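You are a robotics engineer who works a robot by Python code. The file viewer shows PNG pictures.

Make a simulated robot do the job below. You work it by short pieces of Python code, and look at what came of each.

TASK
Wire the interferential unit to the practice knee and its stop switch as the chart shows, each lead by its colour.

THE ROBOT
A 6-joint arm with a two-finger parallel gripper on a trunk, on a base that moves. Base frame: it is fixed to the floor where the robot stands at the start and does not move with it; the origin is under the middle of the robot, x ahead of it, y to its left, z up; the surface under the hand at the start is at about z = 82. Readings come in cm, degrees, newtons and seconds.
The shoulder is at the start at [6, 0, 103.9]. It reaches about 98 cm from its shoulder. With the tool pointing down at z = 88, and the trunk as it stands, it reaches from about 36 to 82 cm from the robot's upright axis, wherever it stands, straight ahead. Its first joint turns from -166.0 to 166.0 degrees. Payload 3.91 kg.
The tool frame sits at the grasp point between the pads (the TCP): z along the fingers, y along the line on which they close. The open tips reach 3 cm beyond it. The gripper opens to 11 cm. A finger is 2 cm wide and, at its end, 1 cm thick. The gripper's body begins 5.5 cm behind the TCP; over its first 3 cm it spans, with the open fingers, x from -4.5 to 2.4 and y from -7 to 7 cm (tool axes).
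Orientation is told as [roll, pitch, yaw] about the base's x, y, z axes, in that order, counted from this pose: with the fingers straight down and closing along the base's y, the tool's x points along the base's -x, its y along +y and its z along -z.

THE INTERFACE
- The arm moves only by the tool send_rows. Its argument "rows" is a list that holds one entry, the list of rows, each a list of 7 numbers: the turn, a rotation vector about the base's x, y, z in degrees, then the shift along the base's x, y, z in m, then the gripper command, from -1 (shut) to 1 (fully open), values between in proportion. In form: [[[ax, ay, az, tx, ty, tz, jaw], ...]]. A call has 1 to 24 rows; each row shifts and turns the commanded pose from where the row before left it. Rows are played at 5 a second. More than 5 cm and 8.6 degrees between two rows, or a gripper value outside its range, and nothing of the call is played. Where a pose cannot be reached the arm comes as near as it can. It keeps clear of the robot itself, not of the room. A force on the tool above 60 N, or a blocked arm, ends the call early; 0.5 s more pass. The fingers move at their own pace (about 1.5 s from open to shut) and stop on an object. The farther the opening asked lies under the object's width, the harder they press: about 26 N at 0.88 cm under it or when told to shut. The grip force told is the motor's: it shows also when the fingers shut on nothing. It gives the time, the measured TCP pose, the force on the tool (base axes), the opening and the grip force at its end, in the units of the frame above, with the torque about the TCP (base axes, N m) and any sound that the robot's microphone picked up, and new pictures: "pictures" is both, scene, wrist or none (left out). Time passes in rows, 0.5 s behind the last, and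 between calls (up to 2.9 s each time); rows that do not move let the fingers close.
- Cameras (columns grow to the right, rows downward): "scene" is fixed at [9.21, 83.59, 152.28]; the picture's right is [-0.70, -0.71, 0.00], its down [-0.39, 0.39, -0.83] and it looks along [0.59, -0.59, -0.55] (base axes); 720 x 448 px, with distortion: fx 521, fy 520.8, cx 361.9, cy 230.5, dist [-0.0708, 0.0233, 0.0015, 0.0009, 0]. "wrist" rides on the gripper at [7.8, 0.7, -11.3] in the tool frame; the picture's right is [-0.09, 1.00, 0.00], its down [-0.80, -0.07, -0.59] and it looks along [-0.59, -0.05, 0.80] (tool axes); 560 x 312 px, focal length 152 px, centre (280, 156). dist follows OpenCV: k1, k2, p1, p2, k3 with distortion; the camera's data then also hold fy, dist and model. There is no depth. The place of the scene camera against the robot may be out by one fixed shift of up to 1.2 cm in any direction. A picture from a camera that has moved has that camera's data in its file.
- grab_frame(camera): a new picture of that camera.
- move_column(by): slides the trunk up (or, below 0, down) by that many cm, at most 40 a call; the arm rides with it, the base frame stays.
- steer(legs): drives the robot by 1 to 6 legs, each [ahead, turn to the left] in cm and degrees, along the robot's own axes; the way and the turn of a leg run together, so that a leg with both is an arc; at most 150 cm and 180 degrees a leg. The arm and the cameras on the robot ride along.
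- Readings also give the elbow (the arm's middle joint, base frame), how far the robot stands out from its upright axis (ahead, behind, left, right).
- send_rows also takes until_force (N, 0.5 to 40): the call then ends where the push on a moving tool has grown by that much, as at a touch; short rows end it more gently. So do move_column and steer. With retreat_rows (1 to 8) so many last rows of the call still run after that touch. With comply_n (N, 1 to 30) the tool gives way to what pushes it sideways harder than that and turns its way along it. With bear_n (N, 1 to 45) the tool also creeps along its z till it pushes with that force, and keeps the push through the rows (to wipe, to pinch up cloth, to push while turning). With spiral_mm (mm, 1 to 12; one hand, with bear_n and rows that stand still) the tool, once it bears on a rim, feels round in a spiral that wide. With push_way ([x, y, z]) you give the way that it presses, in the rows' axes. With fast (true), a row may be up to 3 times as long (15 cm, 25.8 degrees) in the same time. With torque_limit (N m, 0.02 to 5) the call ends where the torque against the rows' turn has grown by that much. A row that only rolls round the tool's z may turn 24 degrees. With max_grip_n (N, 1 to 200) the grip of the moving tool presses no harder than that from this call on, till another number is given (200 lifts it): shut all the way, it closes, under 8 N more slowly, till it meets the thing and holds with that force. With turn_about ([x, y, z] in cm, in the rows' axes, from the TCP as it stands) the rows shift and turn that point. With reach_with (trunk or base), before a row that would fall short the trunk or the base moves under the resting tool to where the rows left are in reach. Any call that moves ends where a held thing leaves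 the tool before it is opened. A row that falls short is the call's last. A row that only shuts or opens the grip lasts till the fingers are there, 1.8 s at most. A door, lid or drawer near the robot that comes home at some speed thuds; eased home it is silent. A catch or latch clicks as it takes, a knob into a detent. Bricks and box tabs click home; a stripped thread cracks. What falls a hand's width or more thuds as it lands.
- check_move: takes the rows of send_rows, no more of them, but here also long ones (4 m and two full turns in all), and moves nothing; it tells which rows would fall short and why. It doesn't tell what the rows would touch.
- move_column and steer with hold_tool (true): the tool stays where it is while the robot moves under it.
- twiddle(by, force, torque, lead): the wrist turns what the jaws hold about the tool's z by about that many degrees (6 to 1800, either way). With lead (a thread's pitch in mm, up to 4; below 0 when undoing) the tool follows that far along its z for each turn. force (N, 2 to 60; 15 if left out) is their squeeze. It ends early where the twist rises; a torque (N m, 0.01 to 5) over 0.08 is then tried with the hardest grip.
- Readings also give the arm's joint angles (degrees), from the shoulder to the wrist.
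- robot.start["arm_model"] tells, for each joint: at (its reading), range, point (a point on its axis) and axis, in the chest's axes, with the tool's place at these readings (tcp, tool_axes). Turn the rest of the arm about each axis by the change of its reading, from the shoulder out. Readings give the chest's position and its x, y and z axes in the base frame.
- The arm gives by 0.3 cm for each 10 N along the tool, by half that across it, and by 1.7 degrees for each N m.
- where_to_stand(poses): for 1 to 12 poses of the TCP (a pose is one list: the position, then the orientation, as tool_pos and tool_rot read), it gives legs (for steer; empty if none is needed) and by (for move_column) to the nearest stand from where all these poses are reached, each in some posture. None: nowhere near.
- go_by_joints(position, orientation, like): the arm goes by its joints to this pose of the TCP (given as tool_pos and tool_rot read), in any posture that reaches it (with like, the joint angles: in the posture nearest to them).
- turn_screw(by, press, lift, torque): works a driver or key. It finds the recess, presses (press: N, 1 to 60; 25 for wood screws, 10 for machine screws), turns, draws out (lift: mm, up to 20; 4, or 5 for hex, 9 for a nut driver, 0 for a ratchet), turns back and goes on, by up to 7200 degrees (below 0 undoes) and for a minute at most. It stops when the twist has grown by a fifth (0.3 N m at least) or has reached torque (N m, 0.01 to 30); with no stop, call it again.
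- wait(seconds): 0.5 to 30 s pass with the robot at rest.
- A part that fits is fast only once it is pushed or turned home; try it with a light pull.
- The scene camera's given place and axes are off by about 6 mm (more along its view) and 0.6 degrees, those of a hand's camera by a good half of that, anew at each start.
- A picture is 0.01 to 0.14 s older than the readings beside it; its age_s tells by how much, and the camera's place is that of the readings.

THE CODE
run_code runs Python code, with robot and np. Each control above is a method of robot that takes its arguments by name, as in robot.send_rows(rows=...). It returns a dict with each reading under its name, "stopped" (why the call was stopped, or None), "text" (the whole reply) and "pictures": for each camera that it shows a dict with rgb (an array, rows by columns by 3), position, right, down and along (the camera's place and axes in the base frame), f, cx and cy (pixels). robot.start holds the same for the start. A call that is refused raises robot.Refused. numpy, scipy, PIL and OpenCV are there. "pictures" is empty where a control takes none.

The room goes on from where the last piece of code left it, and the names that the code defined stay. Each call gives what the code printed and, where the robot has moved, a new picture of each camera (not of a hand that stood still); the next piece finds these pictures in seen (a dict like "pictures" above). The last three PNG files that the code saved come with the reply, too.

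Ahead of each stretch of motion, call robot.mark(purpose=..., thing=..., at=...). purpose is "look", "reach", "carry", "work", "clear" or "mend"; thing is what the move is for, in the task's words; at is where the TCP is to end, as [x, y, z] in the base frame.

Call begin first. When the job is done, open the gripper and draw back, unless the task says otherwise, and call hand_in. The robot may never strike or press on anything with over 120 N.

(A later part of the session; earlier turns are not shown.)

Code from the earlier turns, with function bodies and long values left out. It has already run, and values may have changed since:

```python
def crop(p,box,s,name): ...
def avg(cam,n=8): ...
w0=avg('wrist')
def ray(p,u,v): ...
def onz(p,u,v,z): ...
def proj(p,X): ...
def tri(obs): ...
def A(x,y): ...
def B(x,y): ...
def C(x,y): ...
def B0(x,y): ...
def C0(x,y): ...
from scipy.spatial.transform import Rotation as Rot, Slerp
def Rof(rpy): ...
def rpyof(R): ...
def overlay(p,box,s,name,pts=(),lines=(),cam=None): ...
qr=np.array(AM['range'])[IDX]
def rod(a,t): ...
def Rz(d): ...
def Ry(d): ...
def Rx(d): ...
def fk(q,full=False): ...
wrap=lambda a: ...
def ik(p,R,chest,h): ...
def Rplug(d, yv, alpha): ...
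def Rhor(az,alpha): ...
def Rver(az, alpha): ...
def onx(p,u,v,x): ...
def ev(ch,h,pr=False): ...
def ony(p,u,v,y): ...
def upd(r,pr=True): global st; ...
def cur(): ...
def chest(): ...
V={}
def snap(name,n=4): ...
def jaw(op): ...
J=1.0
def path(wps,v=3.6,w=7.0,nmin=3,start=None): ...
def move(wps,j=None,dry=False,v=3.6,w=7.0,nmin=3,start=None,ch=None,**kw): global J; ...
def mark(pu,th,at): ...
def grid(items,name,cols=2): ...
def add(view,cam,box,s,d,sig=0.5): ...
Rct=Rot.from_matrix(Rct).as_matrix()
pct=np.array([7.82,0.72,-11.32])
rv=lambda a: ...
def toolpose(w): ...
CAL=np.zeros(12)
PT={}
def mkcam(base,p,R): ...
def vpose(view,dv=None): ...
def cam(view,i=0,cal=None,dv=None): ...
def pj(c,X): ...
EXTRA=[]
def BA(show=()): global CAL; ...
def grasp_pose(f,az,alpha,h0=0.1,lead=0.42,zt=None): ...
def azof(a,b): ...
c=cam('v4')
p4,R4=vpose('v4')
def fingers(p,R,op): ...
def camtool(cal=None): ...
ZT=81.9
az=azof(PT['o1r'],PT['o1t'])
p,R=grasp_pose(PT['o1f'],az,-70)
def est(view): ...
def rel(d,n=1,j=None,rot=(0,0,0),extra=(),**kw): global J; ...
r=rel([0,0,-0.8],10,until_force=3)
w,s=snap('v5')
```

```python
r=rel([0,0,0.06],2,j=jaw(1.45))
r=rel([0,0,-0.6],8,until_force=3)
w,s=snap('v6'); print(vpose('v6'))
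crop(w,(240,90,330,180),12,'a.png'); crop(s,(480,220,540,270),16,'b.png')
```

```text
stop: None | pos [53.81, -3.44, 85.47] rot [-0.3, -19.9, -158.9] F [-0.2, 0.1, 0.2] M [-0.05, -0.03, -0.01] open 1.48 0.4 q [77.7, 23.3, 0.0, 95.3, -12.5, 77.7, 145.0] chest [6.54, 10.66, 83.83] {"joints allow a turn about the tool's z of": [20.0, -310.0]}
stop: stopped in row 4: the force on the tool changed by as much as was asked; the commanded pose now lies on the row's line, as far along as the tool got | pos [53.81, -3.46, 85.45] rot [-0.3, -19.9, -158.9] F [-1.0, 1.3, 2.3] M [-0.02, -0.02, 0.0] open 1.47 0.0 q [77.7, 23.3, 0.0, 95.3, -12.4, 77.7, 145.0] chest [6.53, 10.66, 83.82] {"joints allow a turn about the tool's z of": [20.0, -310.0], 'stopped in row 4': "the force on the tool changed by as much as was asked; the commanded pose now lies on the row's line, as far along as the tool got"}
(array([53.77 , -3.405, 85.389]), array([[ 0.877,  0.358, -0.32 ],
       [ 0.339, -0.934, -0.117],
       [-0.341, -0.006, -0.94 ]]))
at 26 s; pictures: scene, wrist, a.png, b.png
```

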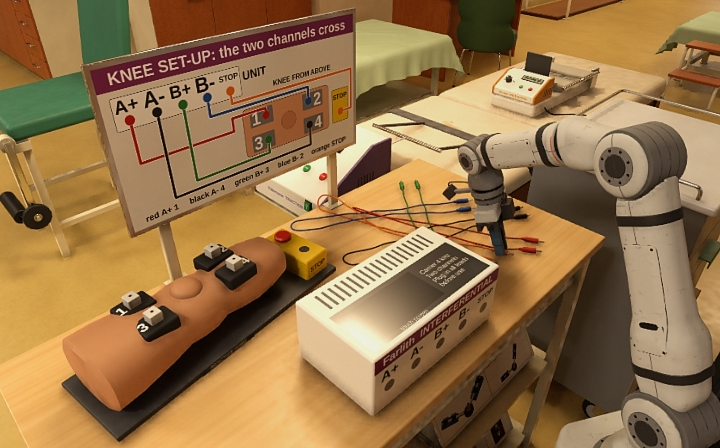

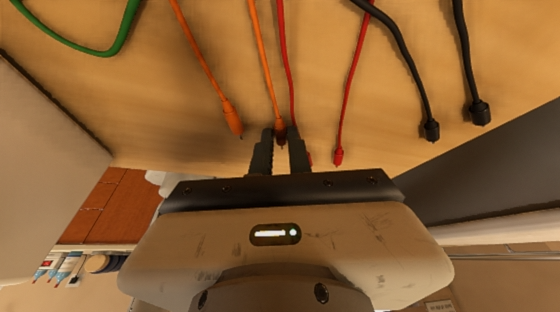

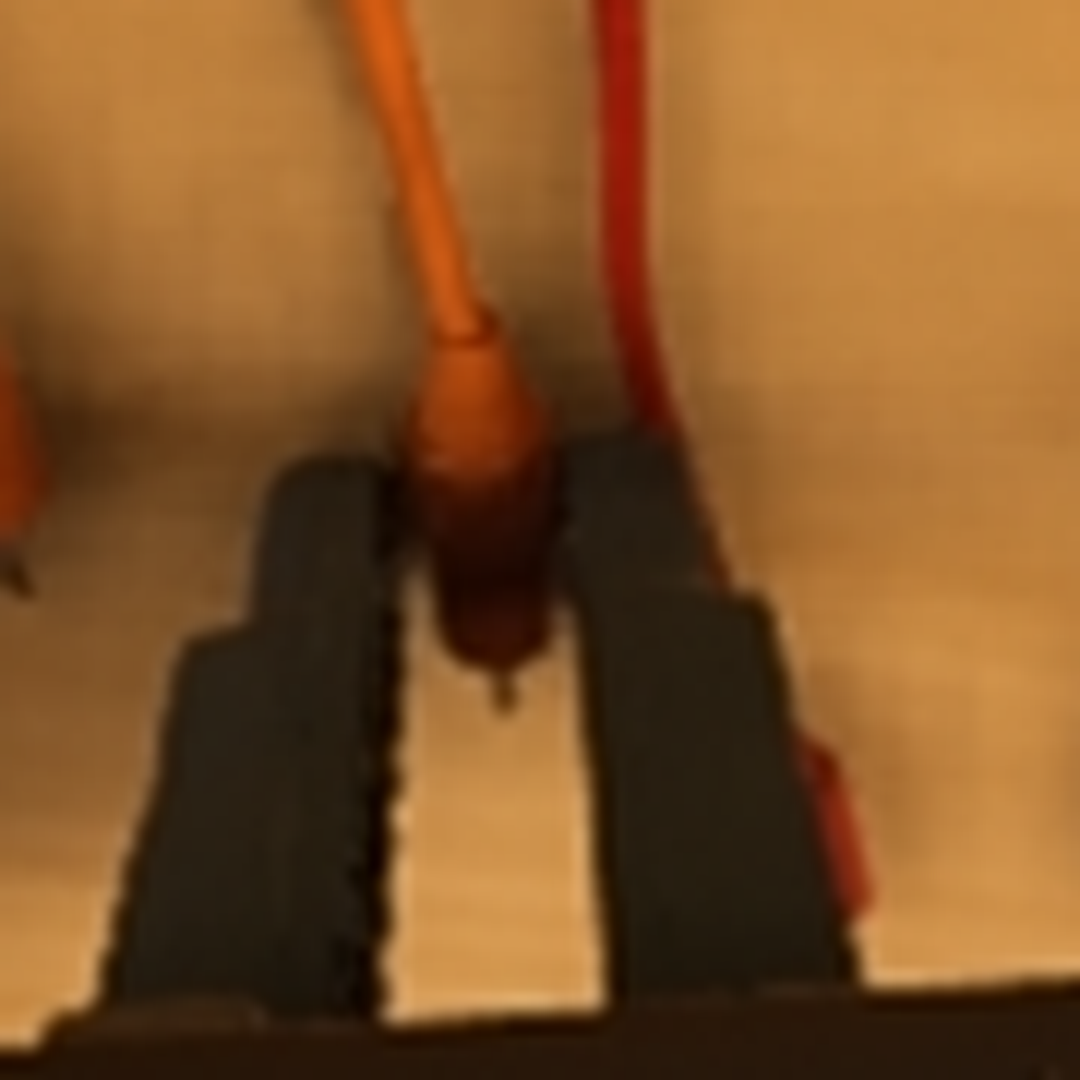

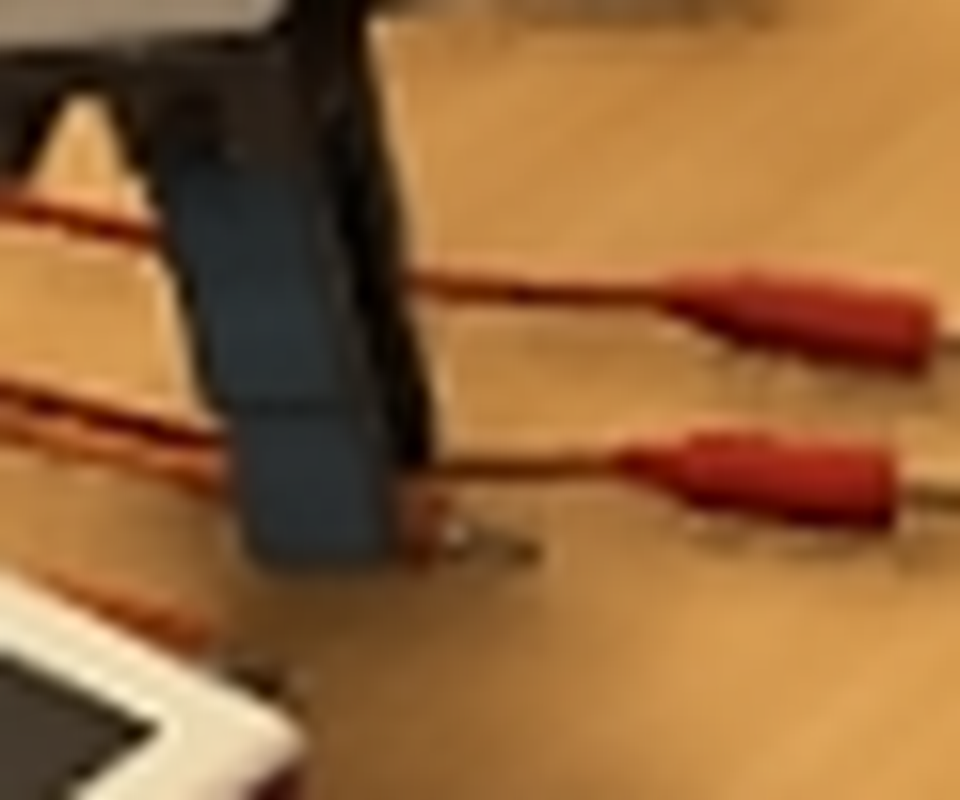

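```python
r=rel([0,0,0],1,j=-1)
w,s=snap('v7')
mark('carry','orange lead, plug for the unit',[38,19.1,89.6])
p,R=est('v7')
move([(p+[-0.3,0,2],R),([47,1,90],Rhor(-125,-70))],v=2.5,w=6)
w8,s8=snap('v8')
grid([(w,(250,100,310,170),10),(w8,(250,100,310,170),10)],'a.png')
```

```text
stop: None | pos [53.78, -3.39, 85.49] rot [-0.3, -19.9, -158.9] F [0.5, -0.8, 1.1] M [-0.03, 0.02, 0.03] open 1.07 26.0 q [77.7, 23.3, 0.0, 95.3, -12.5, 77.6, 145.1] chest [6.54, 10.66, 83.82] {'mean force': [-0.14, -0.12, 1.62], "joints allow a turn about the tool's z of": [20.0, -310.0]}
rows 9 min margin 26.9
stop: None | pos [47.1, 0.86, 89.85] rot [0.1, -19.9, -124.7] F [0.4, 1.1, 0.0] M [-0.01, -0.01, -0.01] open 1.07 25.9 q [71.7, 6.1, 0.0, 111.9, -19.5, 70.8, 120.3] chest [6.55, 10.65, 83.83] {"joints allow a turn about the tool's z of": [50.0, -290.0]}
err [ 0.1  -0.14 -0.15] [ 0.028 -0.134  0.334]
at 29 s; pictures: scene, wrist, a.png
```

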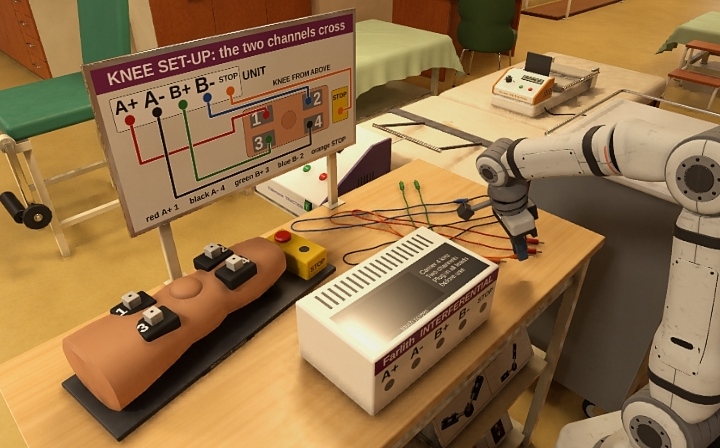

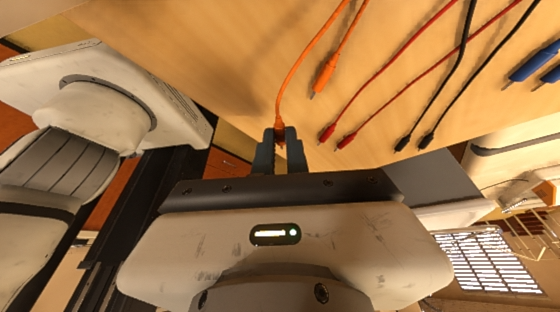

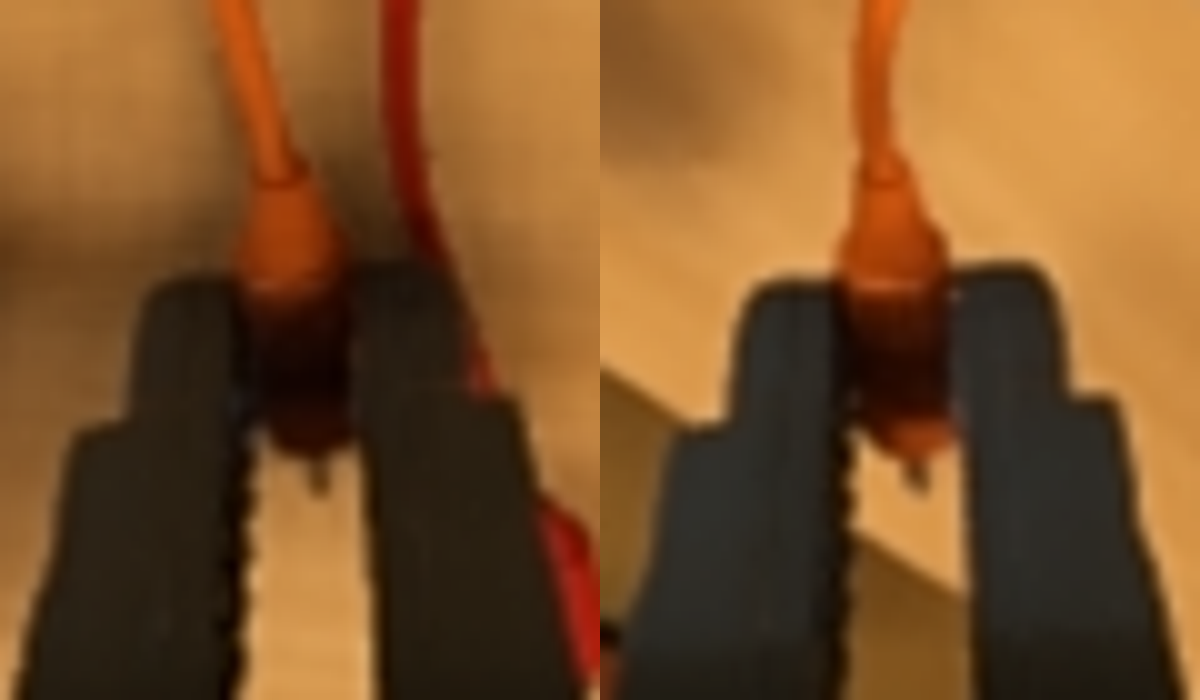

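```python
p7,R7=vpose('v6'); print('tip in tool',R7.T@(PT['o1t']-p7),R7.T@(PT['o1r']-p7), pj(camtool(),R7.T@(PT['o1t']-p7)))
move([([39,4,93],Rhor(-50,-70)),([35.5,16.5,90.5],Rhor(0,-70))],v=2.8,w=7,start=est('v8'))
w,s=snap('v9',6)
crop(w,(200,60,560,200),4,'a.png'); crop(s,(420,250,560,370),8,'b.png')
```

```text
tip in tool [-2.562 -0.006  3.94 ] [ 2.31  -0.026  2.089] [282.449 150.086]
rows 20 min margin 4.6
stop: None | pos [37.1, 8.82, 92.39] rot [-0.1, -19.8, -25.1] F [0.5, 0.2, 0.0] M [-0.01, -0.04, -0.05] open 1.07 25.9 q [70.2, -26.1, 0.0, 137.2, -6.5, 49.8, 17.8] chest [6.54, 10.66, 83.83] {'out of reach, approached as far as the arm can': "row 16 (row 16: the arm would meet the robot's body; short by 1.6 cm and 5.0 degrees)", "joints allow a turn about the tool's z of": [150.0, 0.0]}
err [ 1.6  -7.68  1.89] [ -0.049   0.217 -25.134]
at 32 s; pictures: scene, wrist, a.png, b.png
```

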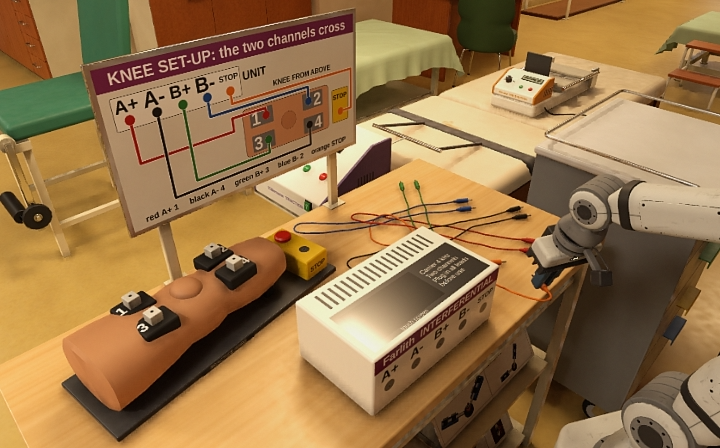

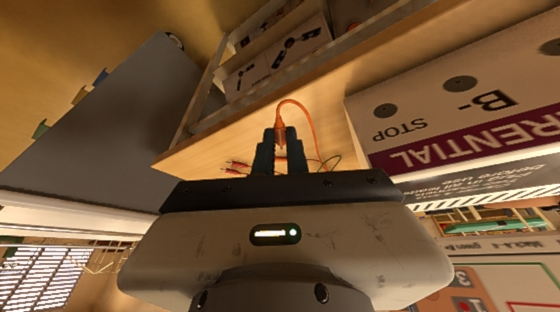

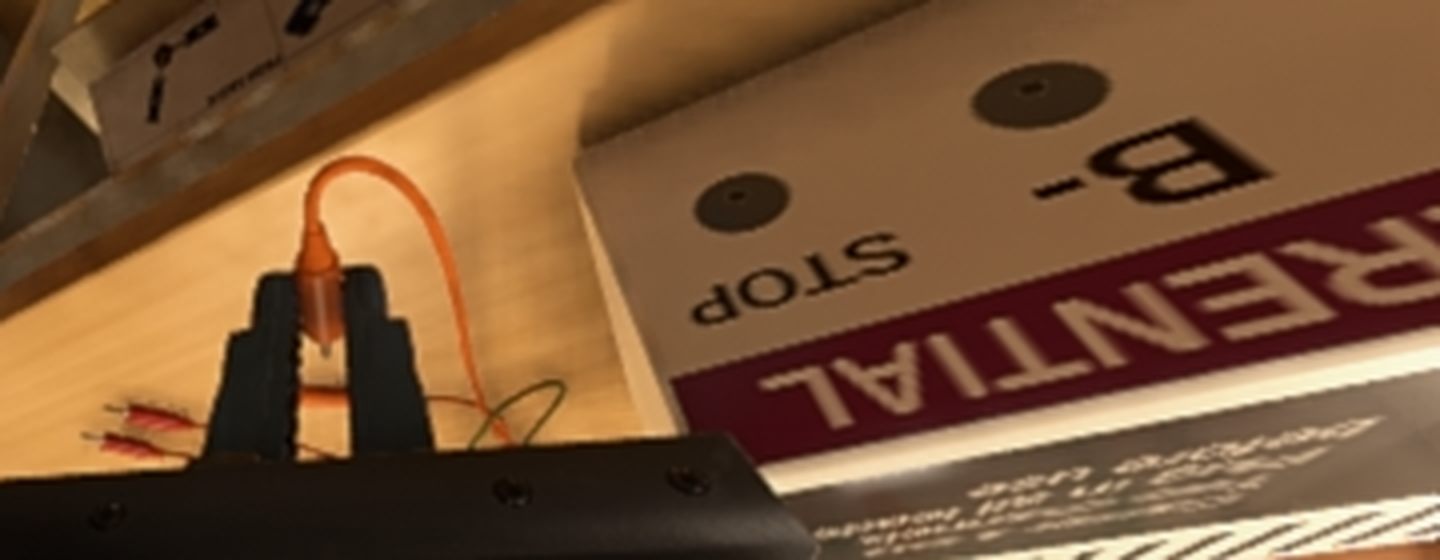

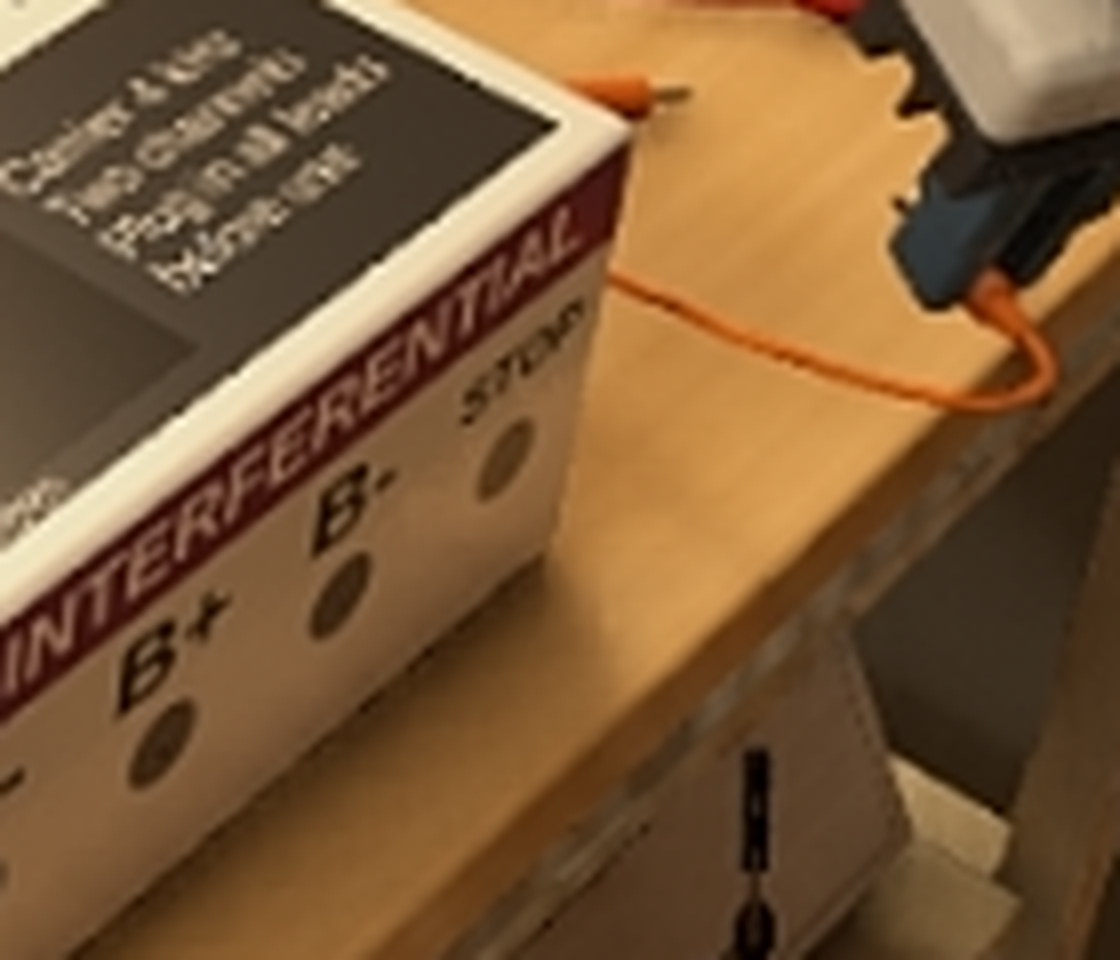

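```python
def chk(p,R,dz=0,n=12):
    p0,Rc=cur(); d=(np.array(p)-[0,0,dz]-p0)/100/n; r=np.degrees(Rot.from_matrix(R@Rc.T).as_rotvec())/n
    return robot.check_move(rows=[[[*map(float,r),*map(float,d),J]]*n])['text']
c,h=chest()
for y,al,x,z in [(19.1,-70,38,89.8),(25.3,-70,38,89.8),(25.3,-60,37.5,89.6),(31.6,-45,37.5,89.3),(37.8,-70,38,89.8)]:
    for dz in (-4,0,4):
        q,m=ik([x,y,z],Rhor(0,al),c+[0,0,dz],h); print(y,al,dz,q.round(),chk([x,y,z],Rhor(0,al),dz)[:330].replace('\n',' | '))
crop(V['v9'][0],(360,30,560,130),7,'a.png')
```

```text
19.1 -70 -4 [ 51. -27. 135.  -4.  52.  11.] would fall short: row 1, 2, 3, 4, 5, 6, 7, 8, 9, 10, 11, 12 (row 1: the arm would meet the robot's body; short by 0.9 cm and 2.0 degrees; no clear posture reaches the last pose from here; it does with the base 10.0 cm ahead and 0.0 to the left; it does with the tool turned by [-10.0, 11.0, -4.0] degrees about the base axes; with
19.1 -70 0 [ 51. -25. 141.  -4.  45.  11.] would fall short: row 1, 2, 3, 4, 5, 6, 7, 8, 9, 10, 11, 12 (row 1: the arm would meet the robot's body; short by 0.9 cm and 2.0 degrees; the last pose is in reach with the trunk moved by 5.0 cm; with reach_with the robot looks for a place from which the rows are in reach)
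19.1 -70 4 [ 51. -22. 145.  -5.  37.  12.] would fall short: row 1, 2, 3, 4, 5, 6, 7, 8, 9, 10, 11, 12 (row 1: the arm would meet the robot's body; short by 1.0 cm and 2.0 degrees; another posture of the arm reaches the last pose; with reach_with the robot looks for a place from which the rows are in reach)
25.3 -70 -4 [ 36. -24. 134. -10.  52.  29.] would fall short: row 1, 2, 3, 4, 5, 6, 7, 8, 9, 10, 11, 12 (row 1: the arm would meet the robot's body; short by 1.4 cm and 2.0 degrees; the last pose is in reach with the trunk moved by 5.0 cm; with reach_with the robot looks for a place from which the rows are in reach)
25.3 -70 0 [ 36. -22. 139. -11.  45.  31.] would fall short: row 1, 2, 3, 4, 5, 6, 7, 8, 9, 10, 11, 12 (row 1: the arm would meet the robot's body; short by 1.4 cm and 2.0 degrees; another posture of the arm reaches the last pose; with reach_with the robot looks for a place from which the rows are in reach)
25.3 -70 4 [ 36. -19. 143. -13.  38.  33.] would fall short: row 1, 2, 3, 4, 5, 6, 7, 8, 9, 10, 11, 12 (row 1: the arm would meet the robot's body; short by 1.5 cm and 2.0 degrees; another posture of the arm reaches the last pose; with reach_with the robot looks for a place from which the rows are in reach)
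25.3 -60 -4 [ 31. -29. 139. -20.  44.  39.] would fall short: row 1, 2, 3, 4, 5, 6, 7, 8, 9, 10, 11, 12 (row 1: the arm would meet the robot's body; short by 1.4 cm and 2.0 degrees; no clear posture reaches the last pose from here; it does with the base -10.0 cm ahead and 0.0 to the left; it does with the tool turned by [-13.0, 0.0, -8.0] degrees about the base axes; with
25.3 -60 0 [ 31. -26. 144. -23.  37.  43.] would fall short: row 1, 2, 3, 4, 5, 6, 7, 8, 9, 10, 11, 12 (row 1: the arm would meet the robot's body; short by 1.4 cm and 2.0 degrees; no clear posture reaches the last pose from here; it does with the base -10.0 cm ahead and 0.0 to the left; it does with the tool turned by [-13.0, 0.0, -8.0] degrees about the base axes; with
25.3 -60 4 [ 31. -23. 149. -28.  30.  50.] would fall short: row 1, 2, 3, 4, 5, 6, 7, 8, 9, 10, 11, 12 (row 1: the arm would meet the robot's body; short by 1.5 cm and 2.0 degrees; no clear posture reaches the last pose from here; it does with the base -10.0 cm ahead and 0.0 to the left; it does with the tool turned by [-13.0, 0.0, -8.0] degrees about the base axes; with
31.6 -45 -4 [ 10. -26. 143. -52.  43.  83.] would fall short: row 1, 2, 3, 4, 5, 6, 7, 8, 9, 10, 11, 12 (row 1: the arm would meet the robot's body; short by 1.9 cm and 3.0 degrees; no clear posture reaches the last pose from here; it does with the base -10.0 cm ahead and 0.0 to the left; it does with the tool turned by [-11.0, 0.0, -11.0] degrees about the base axes; wit
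31.6 -45 0 [ 10. -22. 148. -60.  38.  94.] would fall short: row 1, 2, 3, 4, 5, 6, 7, 8, 9, 10, 11, 12 (row 1: the arm would meet the robot's body; short by 1.9 cm and 3.0 degrees; no clear posture reaches the last pose from here; it does with the base -10.0 cm ahead and 0.0 to the left; it does with the tool turned by [-11.0, 0.0, -11.0] degrees about the base axes; wit
31.6 -45 4 [ 10. -17. 152. -72.  35. 108.] would fall short: row 1, 2, 3, 4, 5, 6, 7, 8, 9, 10, 11, 12 (row 1: the arm would meet the robot's body; short by 2.0 cm and 3.0 degrees; no clear posture reaches the last pose from here; it does with the base -10.0 cm ahead and 0.0 to the left; it does with the tool turned by [-11.0, 0.0, -11.0] degrees about the base axes; wit
37.8 -70 -4 [ 14. -12. 125. -17.  55.  54.] would fall short: row 1, 2, 3, 4, 5, 6, 7, 8, 9, 10, 11, 12 (row 1: the arm would meet the robot's body; short by 2.4 cm and 2.0 degrees; another posture of the arm reaches the last pose; with reach_with the robot looks for a place from which the rows are in reach)
37.8 -70 0 [ 14. -10. 130. -19.  48.  57.] would fall short: row 1, 2, 3, 4, 5, 6, 7, 8, 9, 10, 11, 12 (row 1: the arm would meet the robot's body; short by 2.4 cm and 2.0 degrees; another posture of the arm reaches the last pose; with reach_with the robot looks for a place from which the rows are in reach)
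37.8 -70 4 [ 14.  -7. 134. -22.  41.  61.] would fall short: row 1, 2, 3, 4, 5, 6, 7, 8, 9, 10, 11, 12 (row 1: the arm would meet the robot's body; short by 2.5 cm and 2.0 degrees; another posture of the arm reaches the last pose; with reach_with the robot looks for a place from which the rows are in reach)
at 32 s; pictures: scene, wrist, a.png
```

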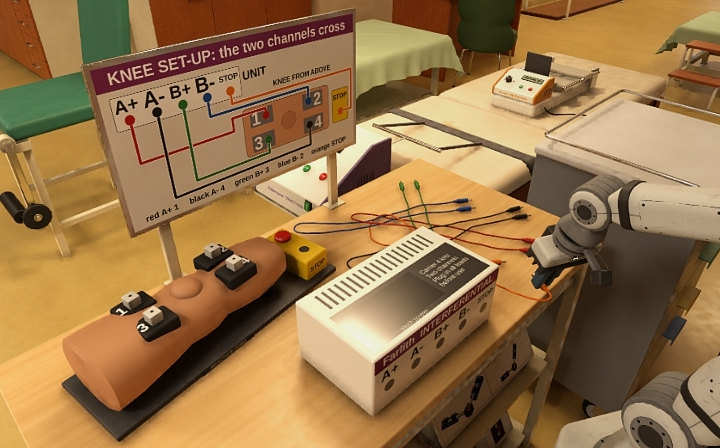

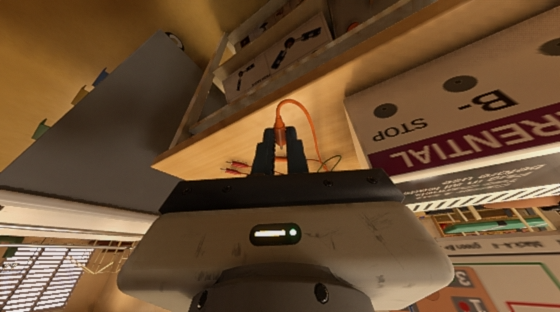

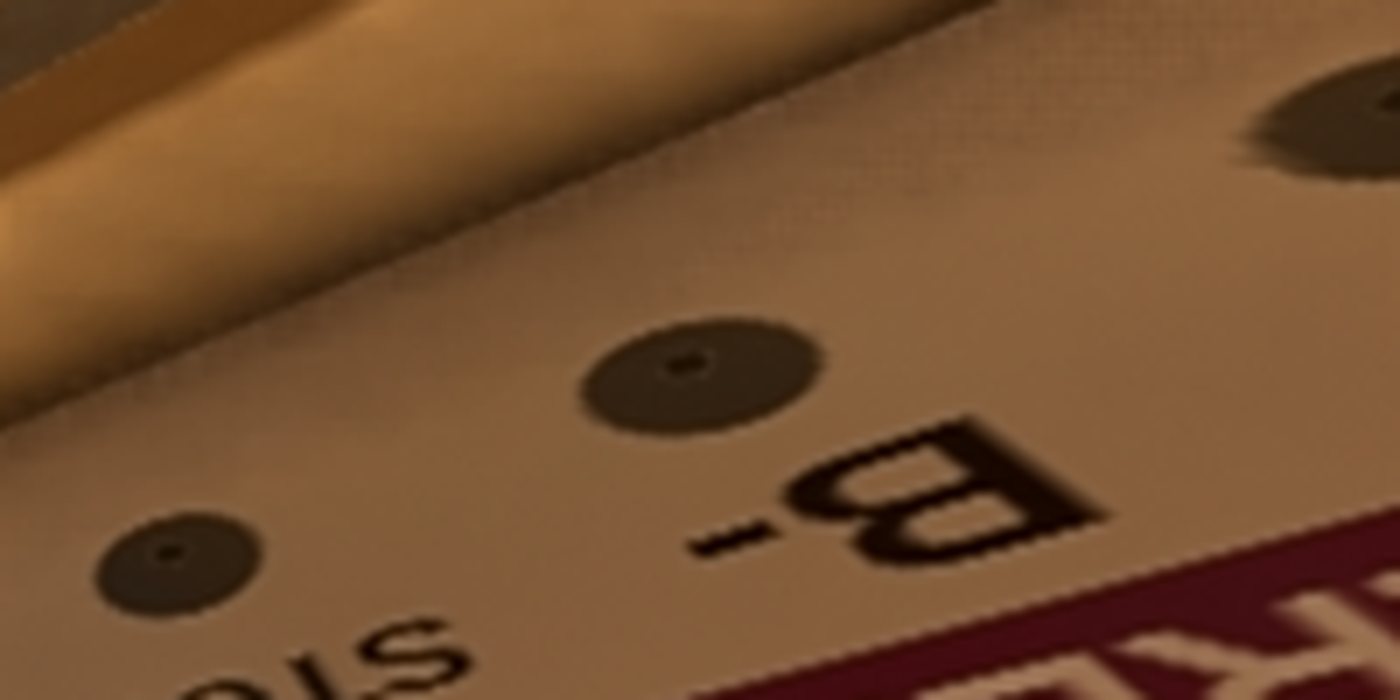

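```python
def blob(p,uv,r=3,dark=True,chan=None):
    g=p['rgb'].astype(float); g=g.mean(2) if chan is None else g[:,:,chan]
    u,v=uv
    for it in range(4):
        yy,xx=np.mgrid[0:g.shape[0],0:g.shape[1]]+.5; d=np.hypot(xx-u,yy-v)
        bg=np.median(g[(d>r)&(d<r+1.3)]); wgt=(bg-g) if dark else (g-bg); wgt=wgt*(d<=r); wgt=np.clip(wgt-0.25*wgt.max(),0,None)
        u,v=(wgt*xx).sum()/wgt.sum(),(wgt*yy).sum()/wgt.sum()
    return np.array([u,v])
w=V['v9'][0]
hs={'hST':blob(w,(360+170/7,30+552/7),3),'hB-':blob(w,(360+686/7,30+363/7),4)}; print(hs)
add('v9',0,(0,0),1,hs,0.3); add('v9',0,(360,30),7,{'ST':(178,564),'B-':(698,377)},0.4)
mark('carry','orange lead, plug for the unit',[38,19.1,89.6])
upd(robot.steer(legs=[[-5,0]],hold_tool=True))
w,s=snap('v10',6)
print(vpose('v9')[0],vpose('v10')[0])
move([([37.3,18.5,89.9],Rhor(0,-70))],v=2.5,w=6,start=None,dry=True)
```

```text
{'hST': array([384.279, 109.018]), 'hB-': array([457.933,  82.037])}
stop: None | pos [37.09, 8.8, 92.38] rot [-0.1, -19.7, -25.3] F [0.1, -1.0, -1.0] M [0.02, -0.02, -0.01] open 1.07 25.0 q [70.2, -26.1, 0.0, 137.2, -6.5, 49.8, 17.8] chest [6.54, 10.66, 83.83] {'cut short': 'leg 1'}
[37.029  8.781 92.282] [37.019  8.756 92.272]
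rows 7 min margin 5.8
[37.1  8.8 92.4] [ 70. -26. 137.  -6.  50.  18.] 10
[37.1 10.5 91.9] [ 67. -27. 138.  -6.  49.  16.] 9
[37.2 14.7 90.9] [ 59. -27. 140.  -5.  47.  13.] 7
[37.3 18.1 90. ] [ 53. -26. 141.  -4.  45.  10.] 6
[37.3 18.5 89.9] [ 52. -26. 141.  -4.  45.   9.] 6
would fall short: row 1, 2, 3, 4, 5, 6, 7 (row 1: the arm would meet the robot's body; short by 0.4 cm and 1.0 degrees; no clear posture reaches the last pose from here; it does with the base 10.0 cm ahead and 0.0 to the left; it does with the tool turned by [-14.0, 0.0, -5.0] degrees about the base axes; with reach_with the robot looks for a place from which the rows are in reach)
at 33 s; pictures: scene, wrist
```

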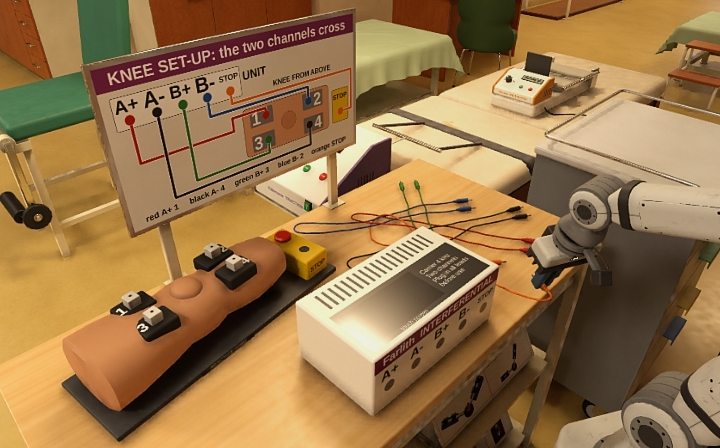

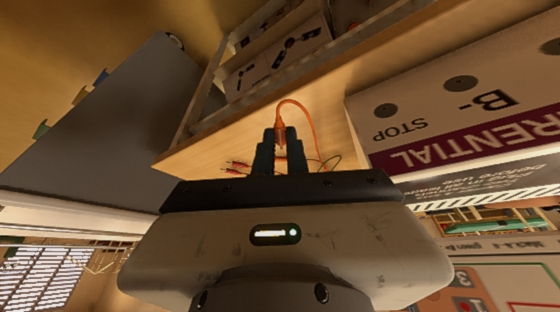

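```python
import re
def rows_to(poses):
    p0,Rc=cur(); rows=[]
    for p,R in poses:
        rows.append([*map(float,np.degrees(Rot.from_matrix(R@Rc.T).as_rotvec())),*map(float,(np.array(p)-p0)/100),J]); p0,Rc=np.array(p),R
    return rows
c,h=chest()
def FK(q):
    p,R=fk(q); return c+Rz(h)@p,Rz(h)@R
for q1 in (-20,0,15,30,45,60,70,80,90):
    qs=[np.array([85,-10,125,0,50,10.]),np.array([q1,2,115,0,50,10.])]+[np.array([q1,-2*i,118+i,0,50,10.]) for i in range(1,22)]
    t=robot.check_move(rows=[rows_to([FK(q) for q in qs])])['text']; m=re.search(r'row (\d+)',t)
    if m and 'short' in t:
        q=qs[int(m.group(1))-1]; print(q1,q,fk(q,True)[2][2],t[t.find('('):][:90])
    else: print(q1,t)
```

```text
-20 [-20.   2. 115.   0.  50.  10.] [10.854  1.76  39.857] (row 2: the arm would meet the robot's body; short by 51.4 cm and 83.0 degrees; no clear p
0 [  0. -26. 131.   0.  50.  10.] [-8.144 -0.006 37.618] (row 15: the arm would meet the robot's body; short by 1.2 cm and 1.0 degrees; no clear po
15 [ 15. -26. 131.   0.  50.  10.] [-7.664  3.655 37.618] (row 15: the arm would meet the robot's body; short by 0.9 cm and 1.0 degrees; no clear po
30 [ 30. -24. 130.   0.  50.  10.] [-5.108  6.406 38.089] (row 14: the arm would meet the robot's body; short by 0.7 cm and 1.0 degrees; no clear po
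45 [ 45. -26. 131.   0.  50.  10.] [-4.006  9.997 37.618] (row 15: the arm would meet the robot's body; short by 1.2 cm and 1.0 degrees; no clear po
60 [ 60. -24. 130.   0.  50.  10.] [-0.417 11.102 38.089] (row 14: the arm would meet the robot's body; short by 0.6 cm and 1.0 degrees; no clear po
70 [ 70. -26. 131.   0.  50.  10.] [ 1.157 13.289 37.618] (row 15: the arm would meet the robot's body; short by 0.5 cm and 0.0 degrees; the last po
80 every row is in reach
90 every row is in reach
at 33 s; pictures: scene, wrist
```

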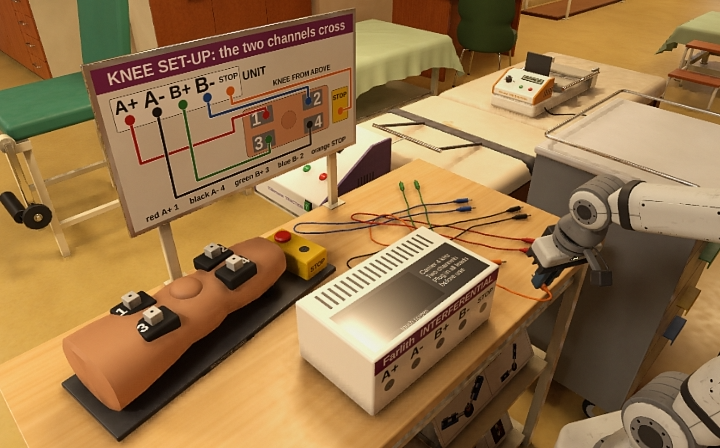

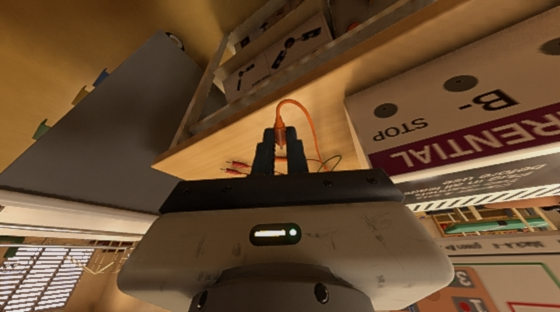

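```python
qr[1,0]=-22.5
upd(robot.steer(legs=[[-6.5,0]]))
w,s=snap('v10',6)
move([([37.3,19.0,89.8],Rhor(0,-70))],v=2.5,w=6,dry=True)
crop(w,(250,60,560,200),4,'a.png')
```

```text
stop: None | pos [33.6, 2.97, 92.32] rot [-0.1, -19.7, -25.3] F [0.5, -0.9, -1.0] M [0.01, -0.03, 0.01] open 1.07 25.9 q [70.2, -26.1, 0.0, 137.2, -6.5, 49.8, 17.8] chest [3.07, 5.0, 83.82] {}
rows 9 min margin -3.6
[33.6  3.  92.3] [ 71. -26. 137.  -6.  50.  17.] -4
[34.   4.9 92. ] [ 66. -26. 138.  -7.  49.  19.] -3
[35.2  9.8 91.3] [ 56. -24. 138.  -8.  48.  23.] -2
[36.3 14.6 90.5] [ 47. -21. 137.  -9.  46.  25.] 1
[37.2 18.5 89.9] [ 40. -18. 136. -10.  44.  26.] 4
[37.3 19.  89.8] [ 39. -18. 136. -10.  44.  26.] 5
would fall short: row 1, 2, 3, 4, 5, 6, 7, 8, 9 (row 1: the arm would meet the robot's body; short by 0.5 cm and 1.0 degrees; another posture of the arm reaches the last pose; with reach_with the robot looks for a place from which the rows are in reach)
at 35 s; pictures: scene, wrist, a.png
```

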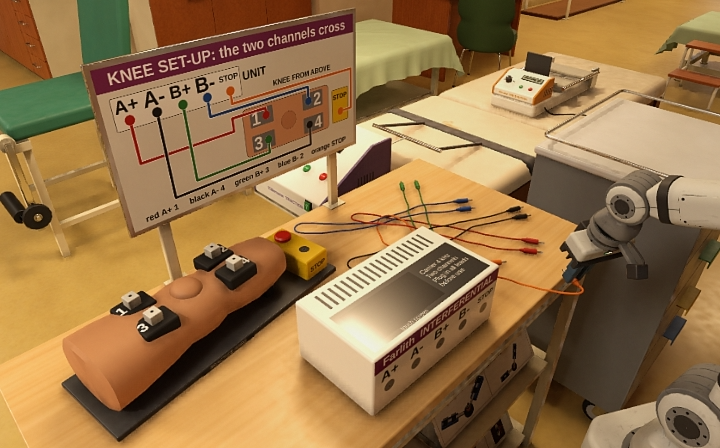

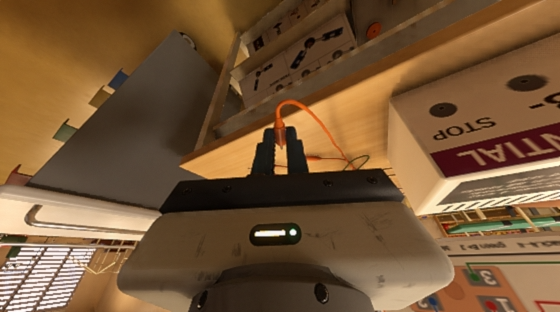

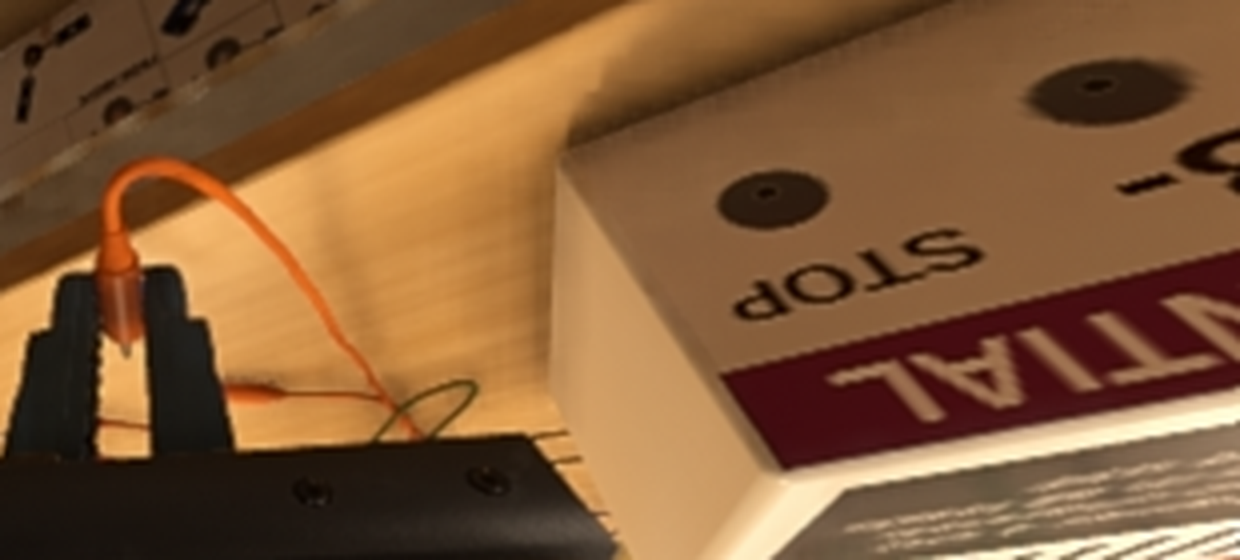

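```python
w=V['v10'][0]
hs={'hST':blob(w,(250+767/4,60+191/4),3.3),'hB-':blob(w,(250+1097/4,60+85/4),4.5)}; print(hs)
add('v10',0,(0,0),1,hs,0.3); add('v10',0,(250,60),4,{'ST':(773,199),'B-':(1104,92)},0.4)
BA(['hST','hB-','ST','B-','B+','o1t','tc'])
p7,R7=vpose('v6'); tipT=R7.T@(PT['o1t']-p7); print(tipT)
R=Rhor(0,-70); p=PT['hST']-[1.6,0,0]-R@tipT; print(p)
wps=[([36.2,4.5,92.2],Rhor(-23,-70)),(p,R)]
move(wps,v=2.5,w=6,dry=True)
```

```text
{'hST': array([441.749, 108.131]), 'hB-': array([524.353,  81.342])}
cal [ 0.227 -0.087 -0.276 -0.215  0.029 -0.066 -0.454  0.553 -1.083 -0.708
  0.276 -0.22 ] 
sd [0.074 0.05  0.121 0.152 0.127 0.159 0.372 0.372 0.496 0.253 0.181 0.212] rms 0.40954176333366377
hST [42.76  19.094 86.886] [0.189 0.101 0.166]
hB- [42.695 25.242 86.953] [0.203 0.164 0.173]
ST [42.86  19.142 87.084] [0.112 0.081 0.113]
B- [42.856 25.339 87.093] [0.122 0.105 0.116]
B+ [42.866 31.554 87.054] [0.139 0.137 0.14 ]
o1t [50.278 -4.719 82.593] [0.069 0.056 0.123]
tc [ 39.026 -27.447  81.914] [0.096 0.113 0.149]
[-2.555 -0.007  3.9  ]
[37.425 19.101 89.677]
rows 10 min margin -3.6
[33.6  3.  92.3] [ 71. -26. 137.  -6.  50.  17.] -4
[35.6  3.9 92.3] [ 68. -23. 136.  -7.  49.  19.] -1
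[36.8  7.  91.9] [ 62. -22. 135.  -7.  48.  19.] 0
[37.2 11.2 91.2] [ 54. -21. 136.  -7.  46.  20.] 1
[37.4 16.6 90.2] [ 44. -19. 136.  -9.  44.  24.] 4
[37.4 19.1 89.7] [ 39. -18. 136. -10.  43.  26.] 5
[37.4 19.1 89.7] [ 39. -18. 136. -10.  43.  26.] 5
would fall short: row 1, 2, 3, 4, 5, 6, 7, 8, 9, 10 (row 1: the arm would meet the robot's body; short by 0.5 cm and 0.0 degrees; another posture of the arm reaches the last pose; with reach_with the robot looks for a place from which the rows are in reach)
at 35 s; pictures: scene, wrist
```

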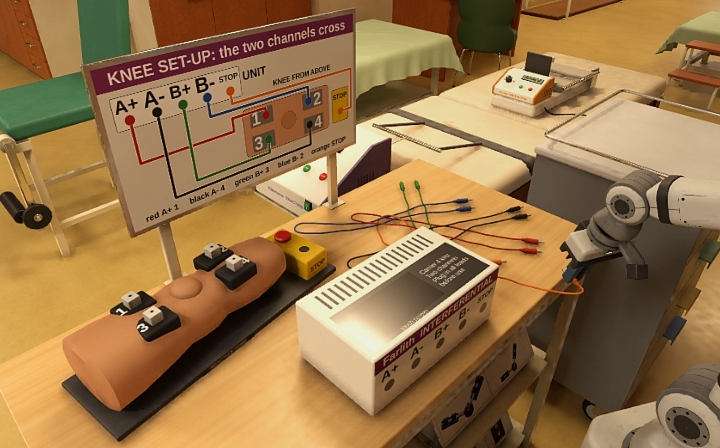

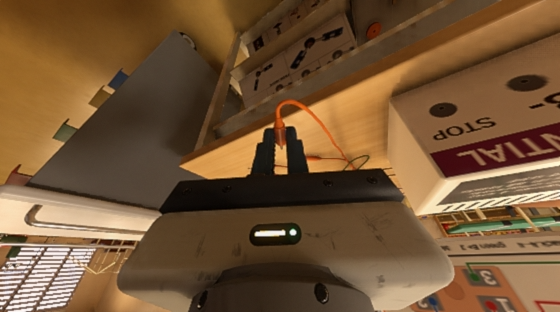

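```python
def ok(wps,v=3.6,w=7.0,start=None):
    PP,RR_,dp,dr=path(wps,v,w,3,start)
    idx=np.unique(np.linspace(1,len(dp),min(24,len(dp))).round().astype(int))
    p0,Rc=cur(); off=p0-PP[0]
    t=robot.check_move(rows=[rows_to([(PP[i]+off,RR_[i]) for i in idx])])['text']
    if 'every row' not in t: print(t)
    return 'every row' in t
def go(wps,**kw):
    if ok(wps,kw.get('v',3.6),kw.get('w',7.0),kw.get('start')): return move(wps,**kw)
    move(wps,dry=True,**kw); raise RuntimeError('path not clear')
wps=[([36.8,2.4,92.3],Rhor(-25.3,-70)),([37.4,8,91.6],Rhor(-17,-70)),(p,R)]
go(wps,v=2.5,w=6)
w,s=snap('v11',6)
p11,R11=vpose('v11')
overlay(w,(230,90,350,190),10,'a.png',pts=[PT['hST'],PT['hB-'],p11+R11@tipT],cam=cam('v11'))
overlay(s,(440,270,530,350),12,'b.png',pts=[PT['hST'],PT['hB-'],p11+R11@tipT],cam=cam('v11',1))
```

```text
rows 11 min margin -3.6
stop: None | pos [37.48, 19.27, 89.74] rot [0.1, -20.4, 0.0] F [-0.4, -0.3, 0.9] M [-0.03, -0.02, 0.0] open 1.07 26.2 q [38.9, -17.7, 0.0, 136.0, -10.1, 42.9, 26.7] chest [3.19, 5.17, 83.85] {"joints allow a turn about the tool's z of": [140.0, -200.0]}
err [0.055 0.169 0.063] [ 0.094 -0.4    0.035]
at 37 s; pictures: scene, wrist, a.png, b.png
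```

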